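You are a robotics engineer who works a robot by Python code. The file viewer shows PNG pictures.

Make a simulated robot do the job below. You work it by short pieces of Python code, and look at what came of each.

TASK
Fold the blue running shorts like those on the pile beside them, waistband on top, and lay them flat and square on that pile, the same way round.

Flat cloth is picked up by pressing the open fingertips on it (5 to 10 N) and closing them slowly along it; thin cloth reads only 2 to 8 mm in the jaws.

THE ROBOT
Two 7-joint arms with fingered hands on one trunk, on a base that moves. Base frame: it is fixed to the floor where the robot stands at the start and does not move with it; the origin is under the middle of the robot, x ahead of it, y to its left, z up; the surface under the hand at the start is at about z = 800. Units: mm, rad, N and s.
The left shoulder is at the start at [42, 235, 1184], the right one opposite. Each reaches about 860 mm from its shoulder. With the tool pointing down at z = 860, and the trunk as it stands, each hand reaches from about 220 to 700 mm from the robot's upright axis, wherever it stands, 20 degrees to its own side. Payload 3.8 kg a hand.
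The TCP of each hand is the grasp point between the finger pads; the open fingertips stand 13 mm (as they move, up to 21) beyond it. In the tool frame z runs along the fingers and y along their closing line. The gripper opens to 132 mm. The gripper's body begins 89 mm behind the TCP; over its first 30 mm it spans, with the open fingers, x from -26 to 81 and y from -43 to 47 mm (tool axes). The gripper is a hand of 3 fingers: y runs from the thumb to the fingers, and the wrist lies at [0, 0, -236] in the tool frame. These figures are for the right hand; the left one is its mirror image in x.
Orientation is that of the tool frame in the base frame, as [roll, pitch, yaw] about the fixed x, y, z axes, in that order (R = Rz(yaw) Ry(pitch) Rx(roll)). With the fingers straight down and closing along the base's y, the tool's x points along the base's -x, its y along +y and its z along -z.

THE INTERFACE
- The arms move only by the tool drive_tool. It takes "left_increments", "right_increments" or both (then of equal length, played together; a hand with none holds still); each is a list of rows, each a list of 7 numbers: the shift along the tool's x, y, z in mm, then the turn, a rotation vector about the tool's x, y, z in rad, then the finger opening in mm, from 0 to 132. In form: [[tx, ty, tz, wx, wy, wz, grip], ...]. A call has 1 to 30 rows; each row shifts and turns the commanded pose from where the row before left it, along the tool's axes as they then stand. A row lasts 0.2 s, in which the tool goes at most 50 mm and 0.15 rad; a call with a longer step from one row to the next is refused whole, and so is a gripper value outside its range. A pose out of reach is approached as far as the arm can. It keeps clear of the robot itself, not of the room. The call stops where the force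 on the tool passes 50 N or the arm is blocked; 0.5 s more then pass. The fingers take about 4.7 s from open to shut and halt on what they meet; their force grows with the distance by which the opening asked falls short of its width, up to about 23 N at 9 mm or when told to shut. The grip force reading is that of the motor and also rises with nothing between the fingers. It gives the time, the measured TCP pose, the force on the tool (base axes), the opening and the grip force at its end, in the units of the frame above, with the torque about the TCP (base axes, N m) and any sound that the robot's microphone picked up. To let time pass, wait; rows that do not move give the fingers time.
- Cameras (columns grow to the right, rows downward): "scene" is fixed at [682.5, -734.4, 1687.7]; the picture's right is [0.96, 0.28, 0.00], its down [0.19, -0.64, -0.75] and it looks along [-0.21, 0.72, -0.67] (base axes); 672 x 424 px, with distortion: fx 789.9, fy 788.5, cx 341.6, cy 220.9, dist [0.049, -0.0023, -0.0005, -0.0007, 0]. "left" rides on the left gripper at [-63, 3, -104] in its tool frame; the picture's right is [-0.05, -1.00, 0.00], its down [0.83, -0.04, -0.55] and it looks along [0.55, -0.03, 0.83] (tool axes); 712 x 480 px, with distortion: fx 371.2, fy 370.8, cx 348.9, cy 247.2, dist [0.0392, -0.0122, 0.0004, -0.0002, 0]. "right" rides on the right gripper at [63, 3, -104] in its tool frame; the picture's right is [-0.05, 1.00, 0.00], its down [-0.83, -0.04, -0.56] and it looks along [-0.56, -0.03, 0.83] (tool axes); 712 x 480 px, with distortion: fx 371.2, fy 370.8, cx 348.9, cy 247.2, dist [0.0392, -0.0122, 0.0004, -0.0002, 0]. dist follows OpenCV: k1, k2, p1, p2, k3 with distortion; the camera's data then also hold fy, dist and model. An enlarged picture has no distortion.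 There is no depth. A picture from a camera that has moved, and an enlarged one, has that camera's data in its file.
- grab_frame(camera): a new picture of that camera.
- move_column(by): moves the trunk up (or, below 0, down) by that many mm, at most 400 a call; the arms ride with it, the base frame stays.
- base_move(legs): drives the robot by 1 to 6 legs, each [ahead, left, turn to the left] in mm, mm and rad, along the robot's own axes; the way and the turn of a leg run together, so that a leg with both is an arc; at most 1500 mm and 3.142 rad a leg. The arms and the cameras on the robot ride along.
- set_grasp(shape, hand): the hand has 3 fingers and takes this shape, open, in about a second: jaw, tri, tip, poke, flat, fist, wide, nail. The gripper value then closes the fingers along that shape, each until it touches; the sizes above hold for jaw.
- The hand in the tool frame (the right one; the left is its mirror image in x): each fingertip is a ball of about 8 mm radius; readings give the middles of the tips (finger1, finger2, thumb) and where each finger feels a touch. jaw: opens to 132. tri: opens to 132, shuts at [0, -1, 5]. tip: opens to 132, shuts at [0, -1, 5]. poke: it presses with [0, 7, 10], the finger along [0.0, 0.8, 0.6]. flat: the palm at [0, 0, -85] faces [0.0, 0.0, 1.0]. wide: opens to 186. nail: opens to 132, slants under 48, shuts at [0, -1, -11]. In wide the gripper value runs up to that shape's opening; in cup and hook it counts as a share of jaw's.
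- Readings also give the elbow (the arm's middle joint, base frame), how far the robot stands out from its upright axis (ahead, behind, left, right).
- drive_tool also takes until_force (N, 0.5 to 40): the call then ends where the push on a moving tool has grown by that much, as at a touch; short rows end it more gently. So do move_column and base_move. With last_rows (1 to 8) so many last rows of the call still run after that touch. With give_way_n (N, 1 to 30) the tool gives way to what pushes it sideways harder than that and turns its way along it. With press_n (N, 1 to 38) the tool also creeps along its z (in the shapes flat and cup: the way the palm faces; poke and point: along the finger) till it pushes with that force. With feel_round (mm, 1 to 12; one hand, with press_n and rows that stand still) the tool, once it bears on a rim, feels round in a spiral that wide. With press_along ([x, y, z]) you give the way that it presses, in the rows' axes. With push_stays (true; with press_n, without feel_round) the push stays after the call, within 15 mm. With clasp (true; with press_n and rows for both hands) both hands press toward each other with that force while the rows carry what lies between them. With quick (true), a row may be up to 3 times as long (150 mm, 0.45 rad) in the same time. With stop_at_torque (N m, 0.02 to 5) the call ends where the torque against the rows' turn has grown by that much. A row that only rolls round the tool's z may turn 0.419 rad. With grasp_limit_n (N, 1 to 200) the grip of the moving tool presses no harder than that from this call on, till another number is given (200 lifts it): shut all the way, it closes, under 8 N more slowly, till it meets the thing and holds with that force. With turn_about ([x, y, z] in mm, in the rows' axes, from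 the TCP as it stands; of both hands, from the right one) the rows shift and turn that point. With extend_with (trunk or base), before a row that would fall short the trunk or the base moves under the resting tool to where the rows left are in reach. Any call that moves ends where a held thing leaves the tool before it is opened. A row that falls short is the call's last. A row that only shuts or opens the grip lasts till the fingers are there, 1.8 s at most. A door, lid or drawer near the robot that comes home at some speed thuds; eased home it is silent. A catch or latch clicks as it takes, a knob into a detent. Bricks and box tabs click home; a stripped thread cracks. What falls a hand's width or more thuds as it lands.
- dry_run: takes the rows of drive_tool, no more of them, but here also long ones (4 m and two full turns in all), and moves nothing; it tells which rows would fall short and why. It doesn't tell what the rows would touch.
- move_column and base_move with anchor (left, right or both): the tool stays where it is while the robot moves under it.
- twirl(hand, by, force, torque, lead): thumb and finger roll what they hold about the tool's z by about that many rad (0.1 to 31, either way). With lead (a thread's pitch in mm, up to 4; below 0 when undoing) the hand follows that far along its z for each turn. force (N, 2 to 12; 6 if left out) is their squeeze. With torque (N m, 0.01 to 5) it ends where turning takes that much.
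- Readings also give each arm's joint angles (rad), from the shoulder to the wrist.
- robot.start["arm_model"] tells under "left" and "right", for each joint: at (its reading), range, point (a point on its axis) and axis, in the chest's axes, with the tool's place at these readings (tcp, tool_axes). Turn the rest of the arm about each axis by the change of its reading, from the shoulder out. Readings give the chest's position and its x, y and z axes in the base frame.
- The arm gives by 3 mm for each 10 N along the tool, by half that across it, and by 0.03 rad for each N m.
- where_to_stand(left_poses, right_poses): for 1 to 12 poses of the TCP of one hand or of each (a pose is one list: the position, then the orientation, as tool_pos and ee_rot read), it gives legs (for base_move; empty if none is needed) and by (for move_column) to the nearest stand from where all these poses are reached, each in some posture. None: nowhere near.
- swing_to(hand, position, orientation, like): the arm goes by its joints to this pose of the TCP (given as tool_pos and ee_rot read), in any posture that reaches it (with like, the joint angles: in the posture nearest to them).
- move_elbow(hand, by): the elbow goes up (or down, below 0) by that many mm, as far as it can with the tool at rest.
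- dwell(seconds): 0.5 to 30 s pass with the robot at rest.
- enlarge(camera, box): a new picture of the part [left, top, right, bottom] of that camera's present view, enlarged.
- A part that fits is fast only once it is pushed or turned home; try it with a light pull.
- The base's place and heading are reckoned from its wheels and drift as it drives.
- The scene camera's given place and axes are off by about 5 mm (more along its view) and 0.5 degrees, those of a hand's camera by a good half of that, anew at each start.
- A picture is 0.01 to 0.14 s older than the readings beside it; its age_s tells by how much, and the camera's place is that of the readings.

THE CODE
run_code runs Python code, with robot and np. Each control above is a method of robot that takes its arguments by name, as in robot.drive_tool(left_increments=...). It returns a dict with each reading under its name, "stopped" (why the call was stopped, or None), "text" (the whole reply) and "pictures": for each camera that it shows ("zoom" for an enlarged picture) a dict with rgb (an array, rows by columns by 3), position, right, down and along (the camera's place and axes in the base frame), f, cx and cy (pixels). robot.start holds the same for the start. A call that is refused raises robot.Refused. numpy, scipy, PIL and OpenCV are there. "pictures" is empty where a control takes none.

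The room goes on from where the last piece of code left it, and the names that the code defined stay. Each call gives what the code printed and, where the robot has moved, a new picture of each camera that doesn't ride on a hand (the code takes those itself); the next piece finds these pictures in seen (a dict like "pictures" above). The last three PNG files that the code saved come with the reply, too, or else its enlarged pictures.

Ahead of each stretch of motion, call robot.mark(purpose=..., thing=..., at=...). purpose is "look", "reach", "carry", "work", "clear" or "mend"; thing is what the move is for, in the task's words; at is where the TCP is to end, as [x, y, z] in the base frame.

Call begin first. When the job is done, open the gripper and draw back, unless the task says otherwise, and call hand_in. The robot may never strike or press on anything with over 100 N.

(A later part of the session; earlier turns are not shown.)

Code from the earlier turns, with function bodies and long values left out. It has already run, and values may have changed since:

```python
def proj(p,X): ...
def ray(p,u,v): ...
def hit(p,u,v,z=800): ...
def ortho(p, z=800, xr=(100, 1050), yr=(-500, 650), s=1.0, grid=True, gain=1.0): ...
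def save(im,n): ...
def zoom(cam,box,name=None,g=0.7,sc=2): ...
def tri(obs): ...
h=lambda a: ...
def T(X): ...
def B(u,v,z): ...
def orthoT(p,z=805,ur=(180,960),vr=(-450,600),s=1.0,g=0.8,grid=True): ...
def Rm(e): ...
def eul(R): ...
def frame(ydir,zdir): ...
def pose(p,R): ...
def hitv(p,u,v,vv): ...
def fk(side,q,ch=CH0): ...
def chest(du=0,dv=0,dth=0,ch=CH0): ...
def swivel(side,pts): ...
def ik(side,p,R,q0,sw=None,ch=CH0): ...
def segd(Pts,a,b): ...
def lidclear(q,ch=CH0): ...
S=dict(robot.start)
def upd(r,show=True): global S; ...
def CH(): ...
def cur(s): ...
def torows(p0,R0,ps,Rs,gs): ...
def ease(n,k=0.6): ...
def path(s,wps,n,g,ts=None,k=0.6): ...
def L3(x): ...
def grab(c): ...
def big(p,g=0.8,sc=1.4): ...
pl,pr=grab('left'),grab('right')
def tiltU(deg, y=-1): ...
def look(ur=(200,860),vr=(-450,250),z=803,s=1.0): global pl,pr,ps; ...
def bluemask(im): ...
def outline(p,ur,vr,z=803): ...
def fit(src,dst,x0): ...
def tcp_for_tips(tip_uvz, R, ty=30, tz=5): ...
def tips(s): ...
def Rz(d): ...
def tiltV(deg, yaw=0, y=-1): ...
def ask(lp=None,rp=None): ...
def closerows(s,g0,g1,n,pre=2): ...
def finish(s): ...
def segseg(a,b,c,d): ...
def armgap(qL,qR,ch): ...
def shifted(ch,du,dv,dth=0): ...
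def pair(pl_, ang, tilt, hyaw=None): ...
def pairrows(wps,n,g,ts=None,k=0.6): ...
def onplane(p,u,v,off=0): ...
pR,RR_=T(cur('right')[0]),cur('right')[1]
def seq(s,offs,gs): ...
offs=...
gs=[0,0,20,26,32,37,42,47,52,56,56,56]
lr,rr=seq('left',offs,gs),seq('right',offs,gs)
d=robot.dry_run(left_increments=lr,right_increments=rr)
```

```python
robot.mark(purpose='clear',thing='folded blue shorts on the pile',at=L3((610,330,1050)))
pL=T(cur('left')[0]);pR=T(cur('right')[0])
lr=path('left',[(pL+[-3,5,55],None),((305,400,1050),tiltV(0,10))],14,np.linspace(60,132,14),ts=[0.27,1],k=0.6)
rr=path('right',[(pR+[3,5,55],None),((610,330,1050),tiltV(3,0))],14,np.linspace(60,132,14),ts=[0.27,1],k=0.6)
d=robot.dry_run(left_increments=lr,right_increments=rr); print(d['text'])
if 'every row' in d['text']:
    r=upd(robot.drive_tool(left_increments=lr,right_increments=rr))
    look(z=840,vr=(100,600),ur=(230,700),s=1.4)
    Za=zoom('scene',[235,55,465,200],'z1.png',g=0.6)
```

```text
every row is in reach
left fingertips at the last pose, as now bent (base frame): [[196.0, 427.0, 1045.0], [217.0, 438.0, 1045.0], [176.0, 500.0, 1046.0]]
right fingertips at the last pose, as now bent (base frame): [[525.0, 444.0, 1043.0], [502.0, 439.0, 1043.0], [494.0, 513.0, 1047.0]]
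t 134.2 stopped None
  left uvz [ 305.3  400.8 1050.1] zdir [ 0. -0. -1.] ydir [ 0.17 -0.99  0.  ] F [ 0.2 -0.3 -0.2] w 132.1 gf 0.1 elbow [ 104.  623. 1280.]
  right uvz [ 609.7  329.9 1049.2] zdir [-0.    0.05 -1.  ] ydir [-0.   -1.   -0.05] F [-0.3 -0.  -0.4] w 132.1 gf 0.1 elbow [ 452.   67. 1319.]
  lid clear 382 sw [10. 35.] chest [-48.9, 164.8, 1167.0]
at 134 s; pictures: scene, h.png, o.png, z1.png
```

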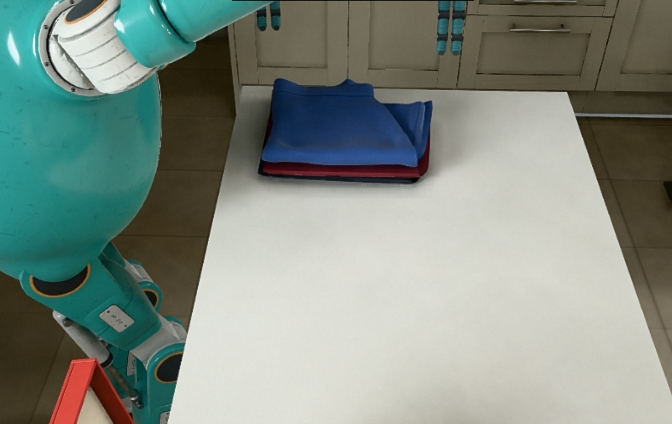

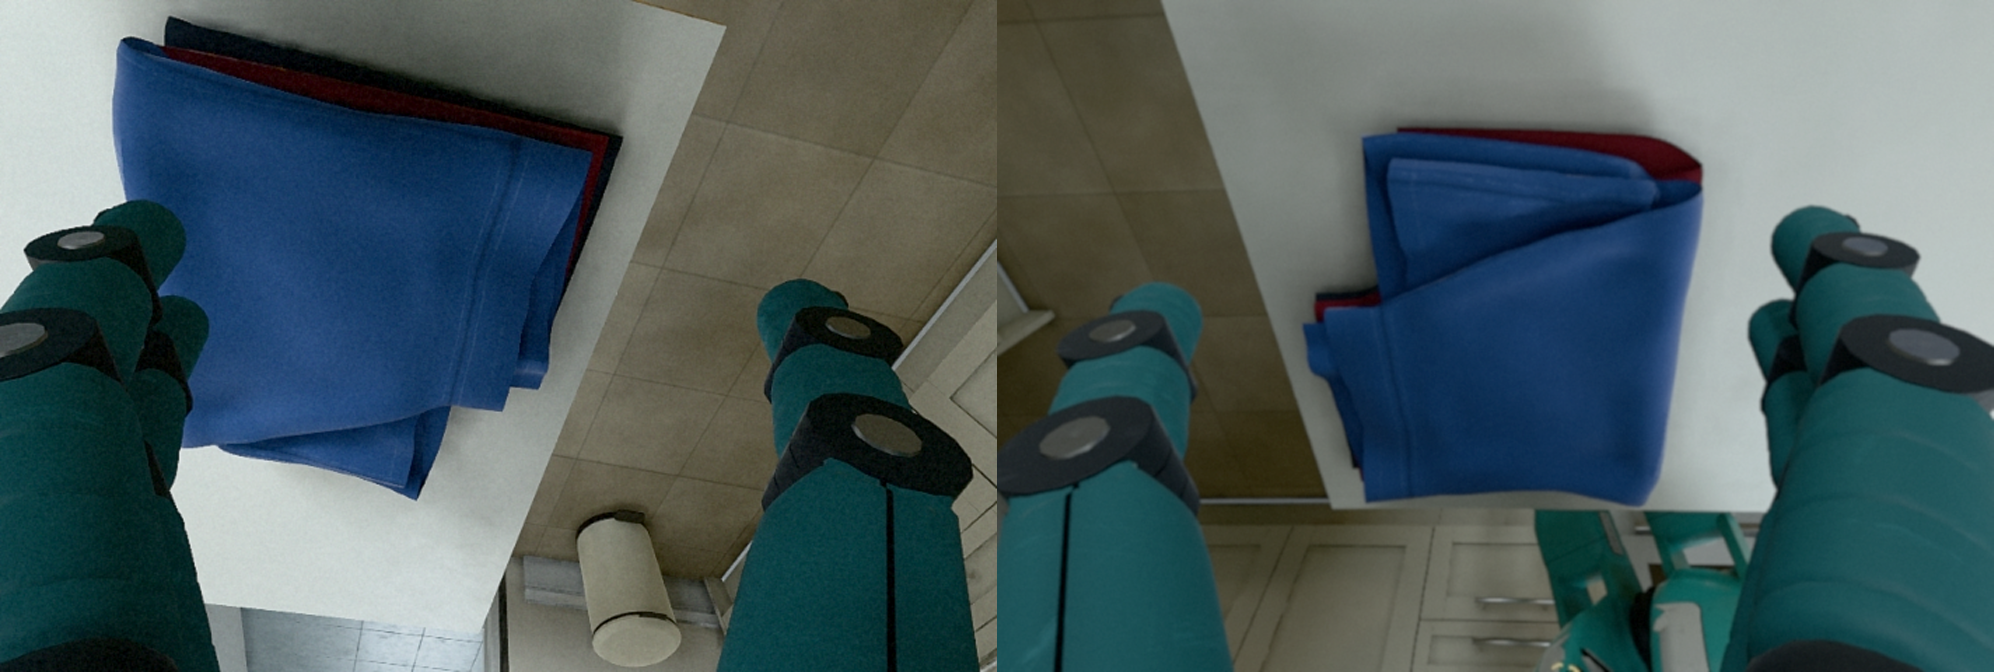

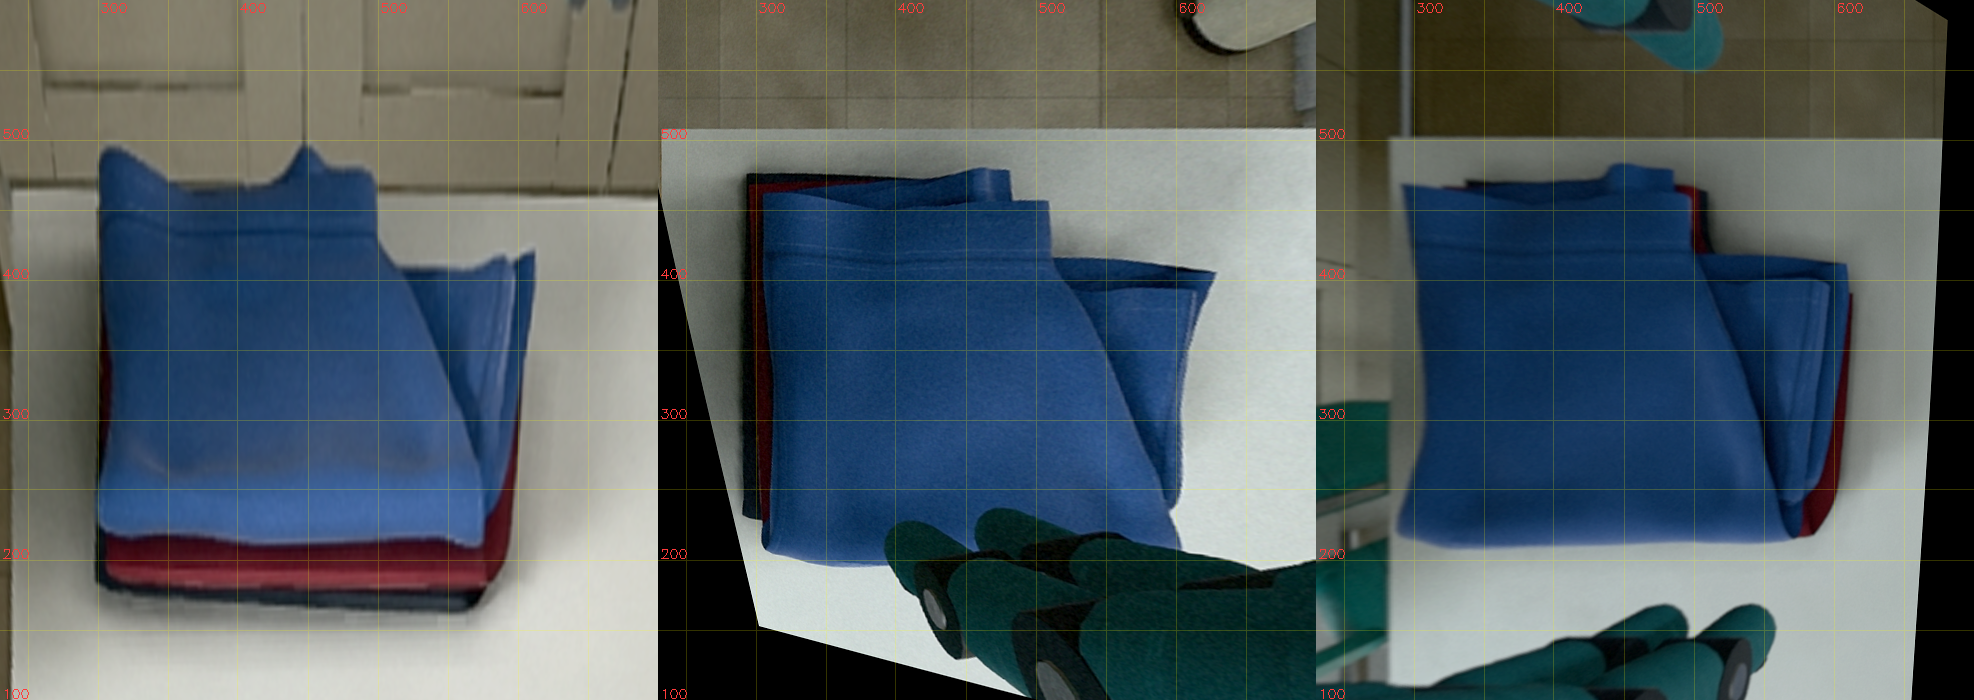

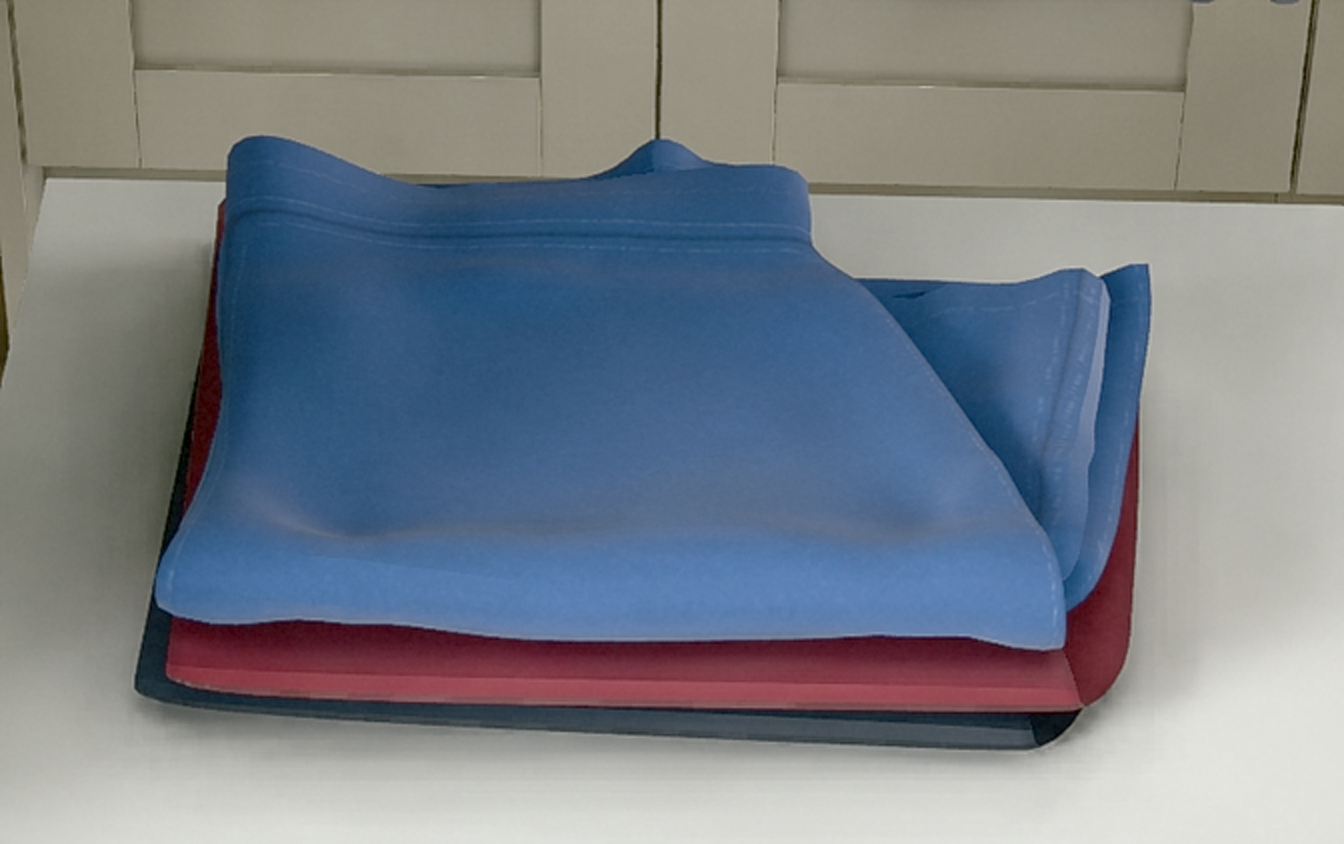

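```python
Zl=zoom('left',[60,0,470,370],'z2.png',g=0.55)
Zr=zoom('right',[190,70,530,380],'z3.png',g=0.55)
k=lambda a:(a+0.5)/1.4-0.5
for n_,o in [('waist near corner',[(pl,k(590),k(151)),(pr,k(1368-997),k(501)),(Za,h(232),h(148))]),
             ('waist far corner',[(pl,k(502),k(411)),(pr,k(1325-997),k(308)),(Za,h(806),h(180))]),
             ('hem far corner low',[(pl,k(416),k(499)),(pr,k(1364-997),k(138)),(Za,h(1148),h(265))]),
             ('crease near',[(pl,k(122),k(40)),(pr,k(1640-997),k(505)),(Za,h(158),h(590))]),
             ('crease far',[(pr,k(1701-997),k(192)),(Za,h(1064),h(640))]),
             ('red waist near',[(pl,k(610),k(135)),(Za,h(220),h(203))])]:
    X,e=tri(o); print(n_,T(X).round(),e)
```

```text
waist near corner [304. 460. 852.] [3.  2.4 2.9]
waist far corner [500. 456. 848.] [0.8 1.4 1.8]
hem far corner low [611. 406. 851.] [1.4 1.8 1.8]
crease near [303. 220. 852.] [4.  4.4 1.5]
crease far [572. 215. 841.] [2.9 2.9]
red waist near [297. 473. 825.] [0.5 0.5]
at 134 s; pictures: z2.png, z3.png
```

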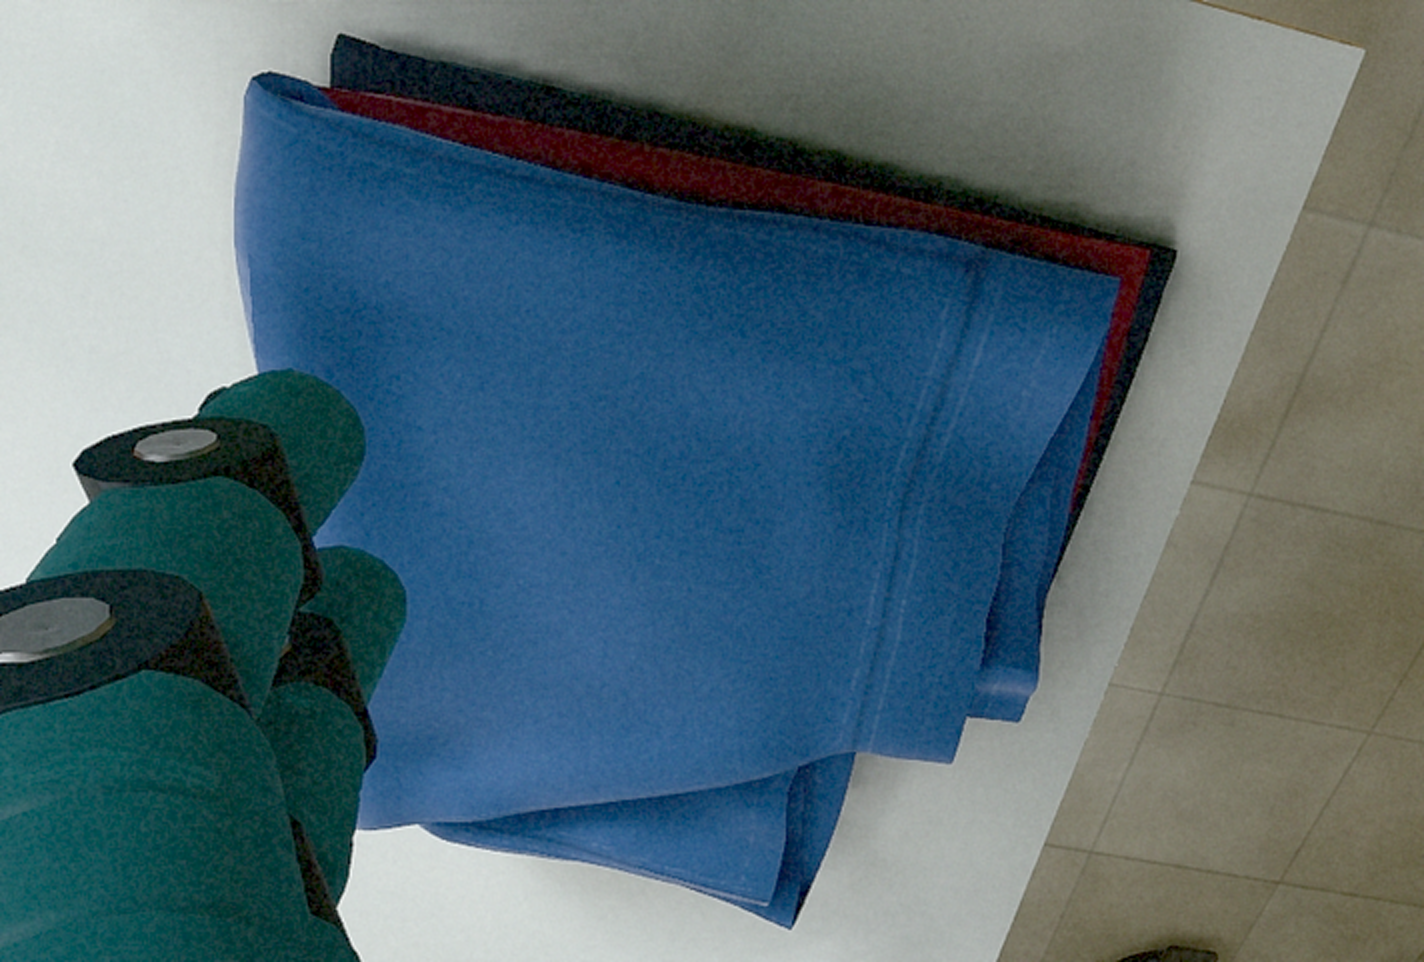

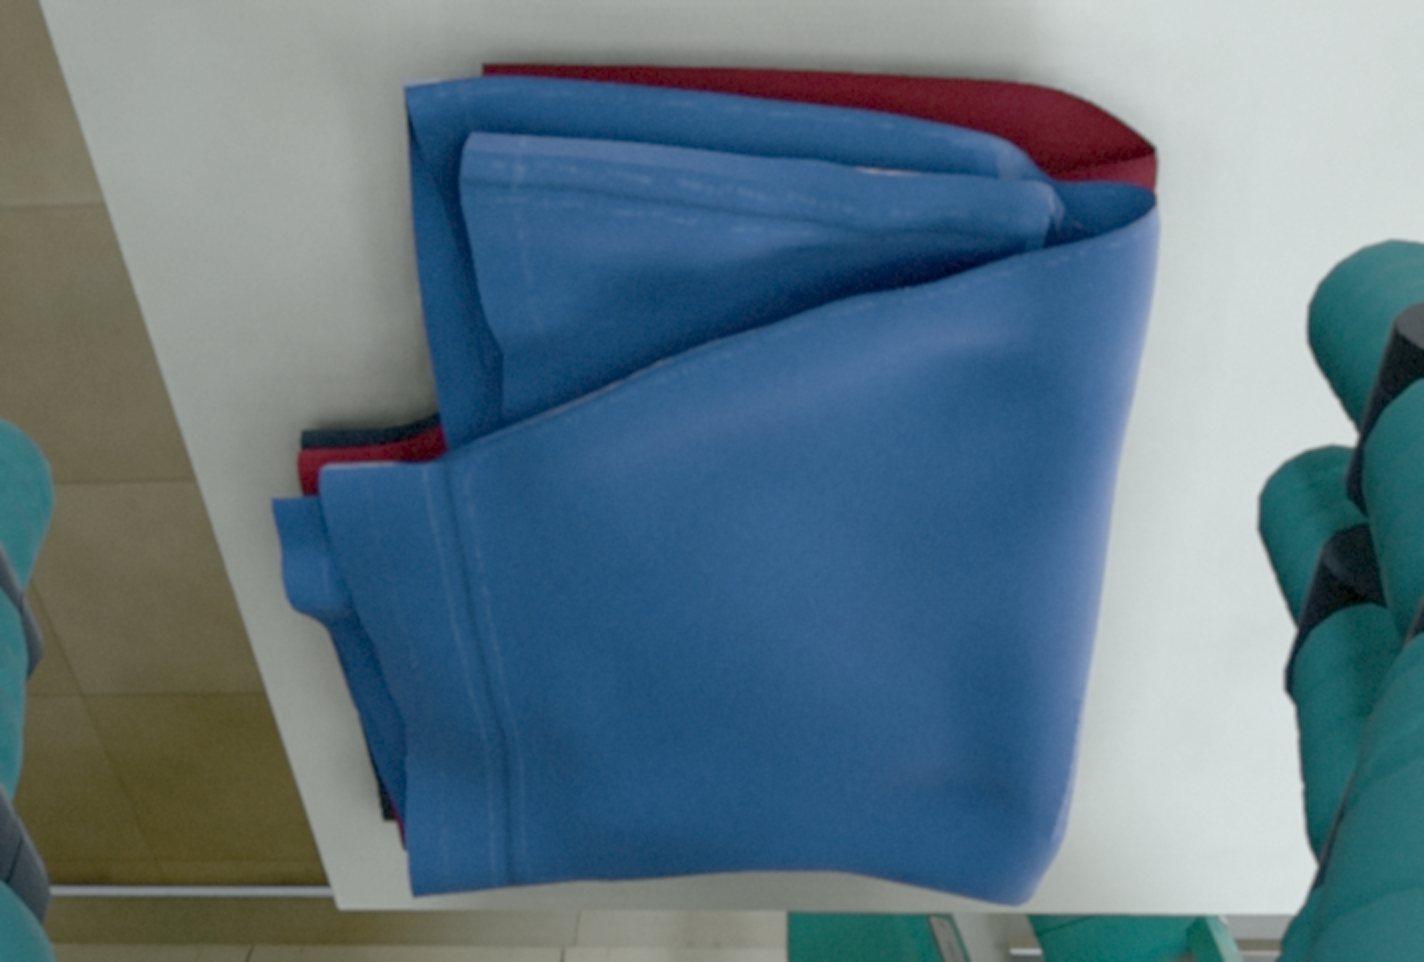

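```python
Z1=zoom('scene',[350,70,460,185],'z1.png',g=0.5)
Z2=zoom('left',[220,230,420,370],'z2.png',g=0.45)
Z3=zoom('right',[200,80,380,290],'z3.png',g=0.45)
```

```text
at 134 s; pictures: z1.png, z2.png, z3.png
```

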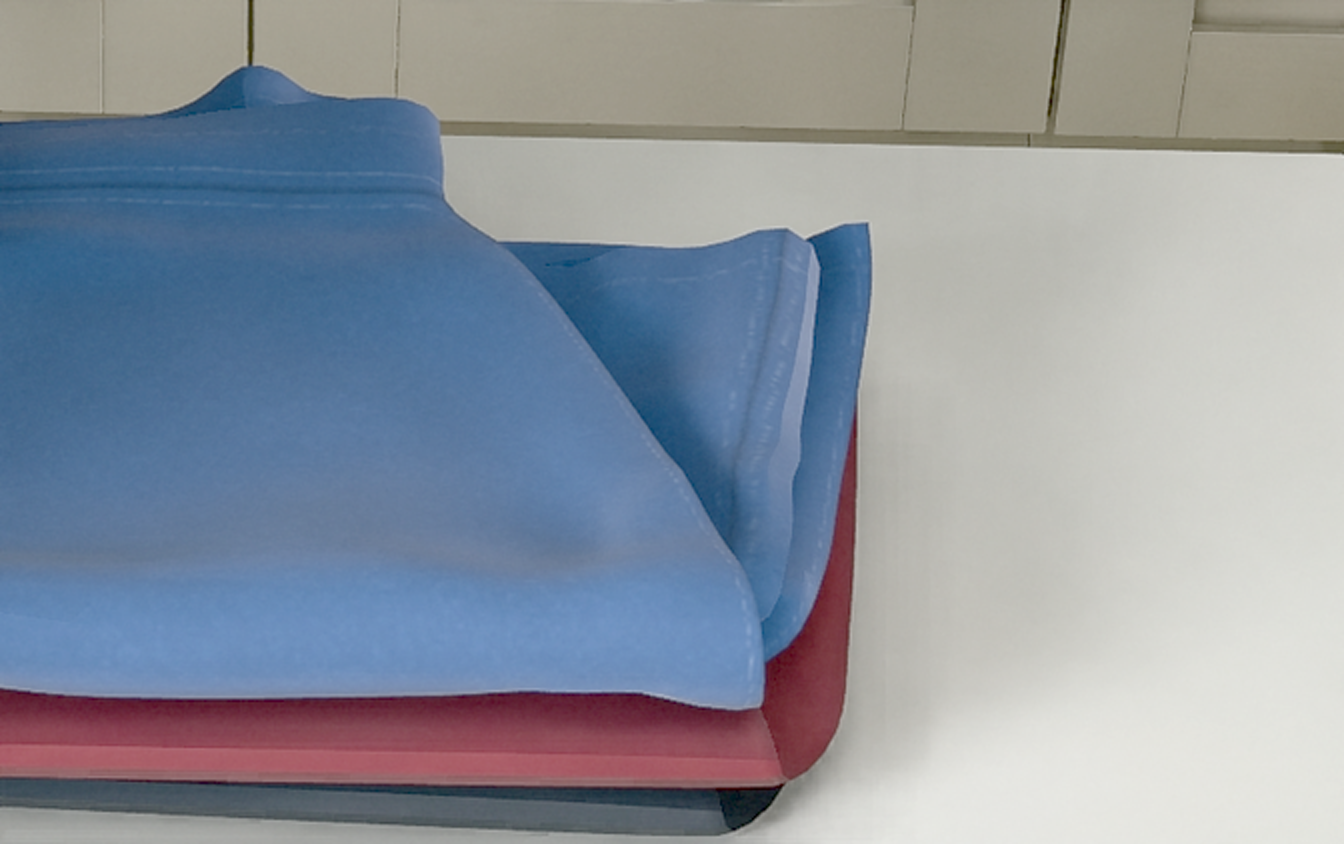

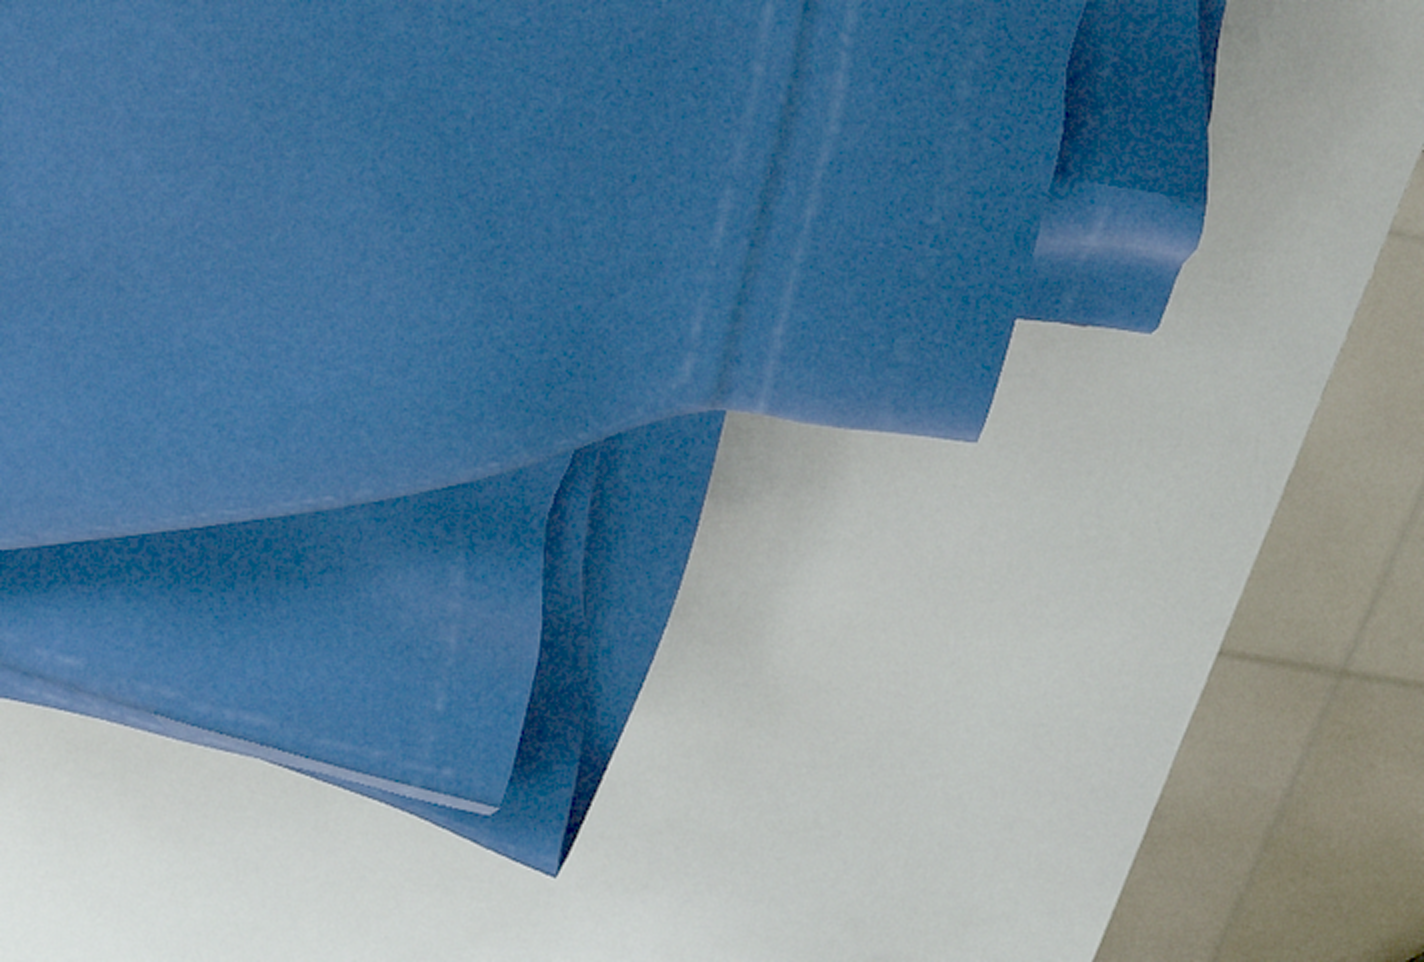

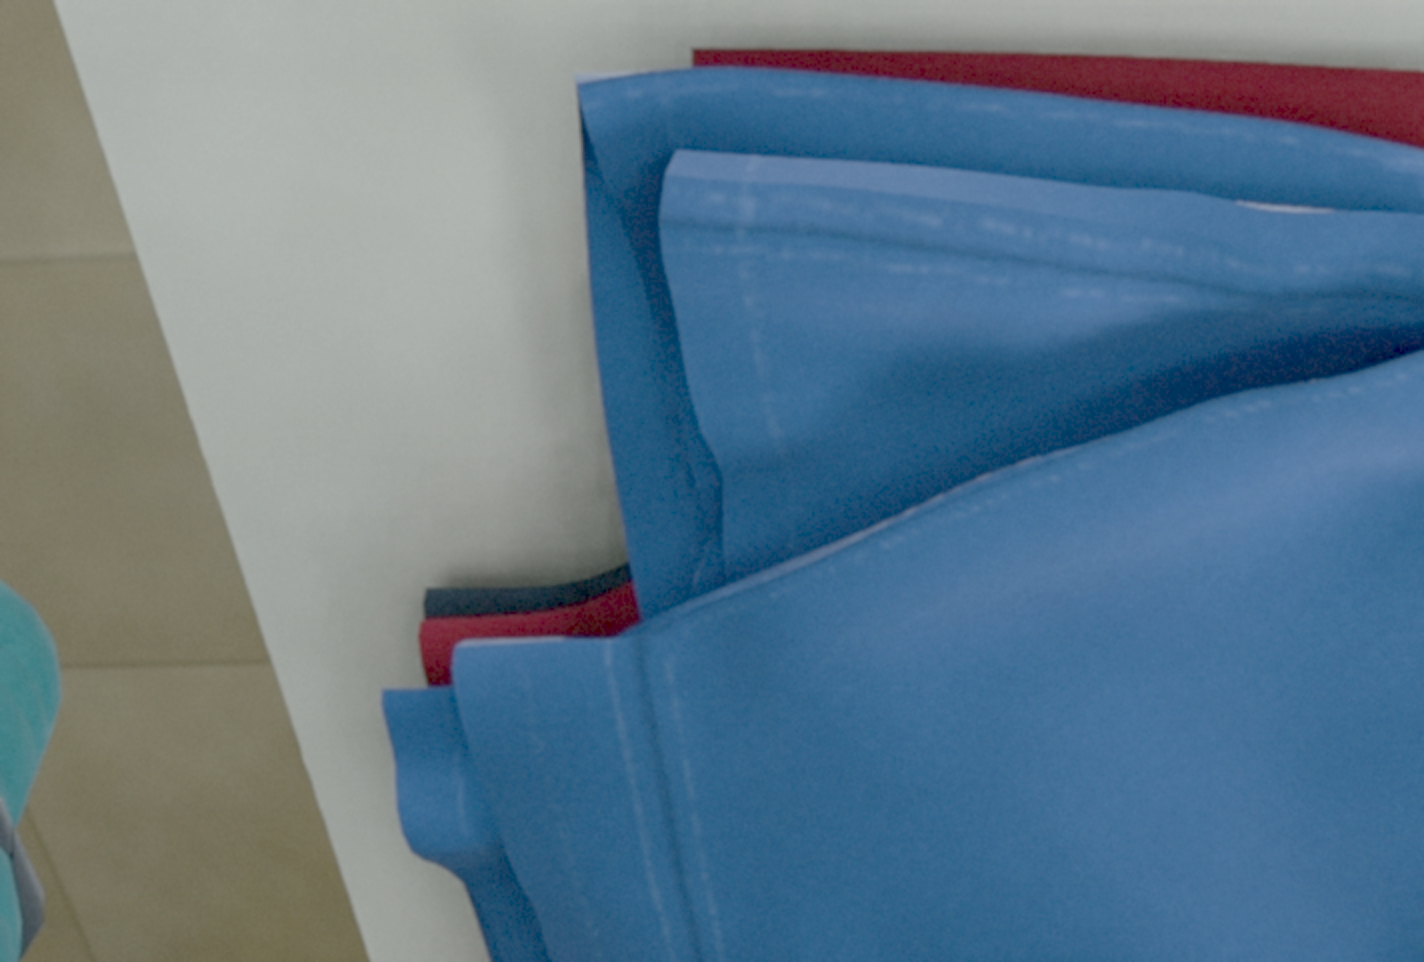

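Request:
hand_in()

```text
Handed in.
```

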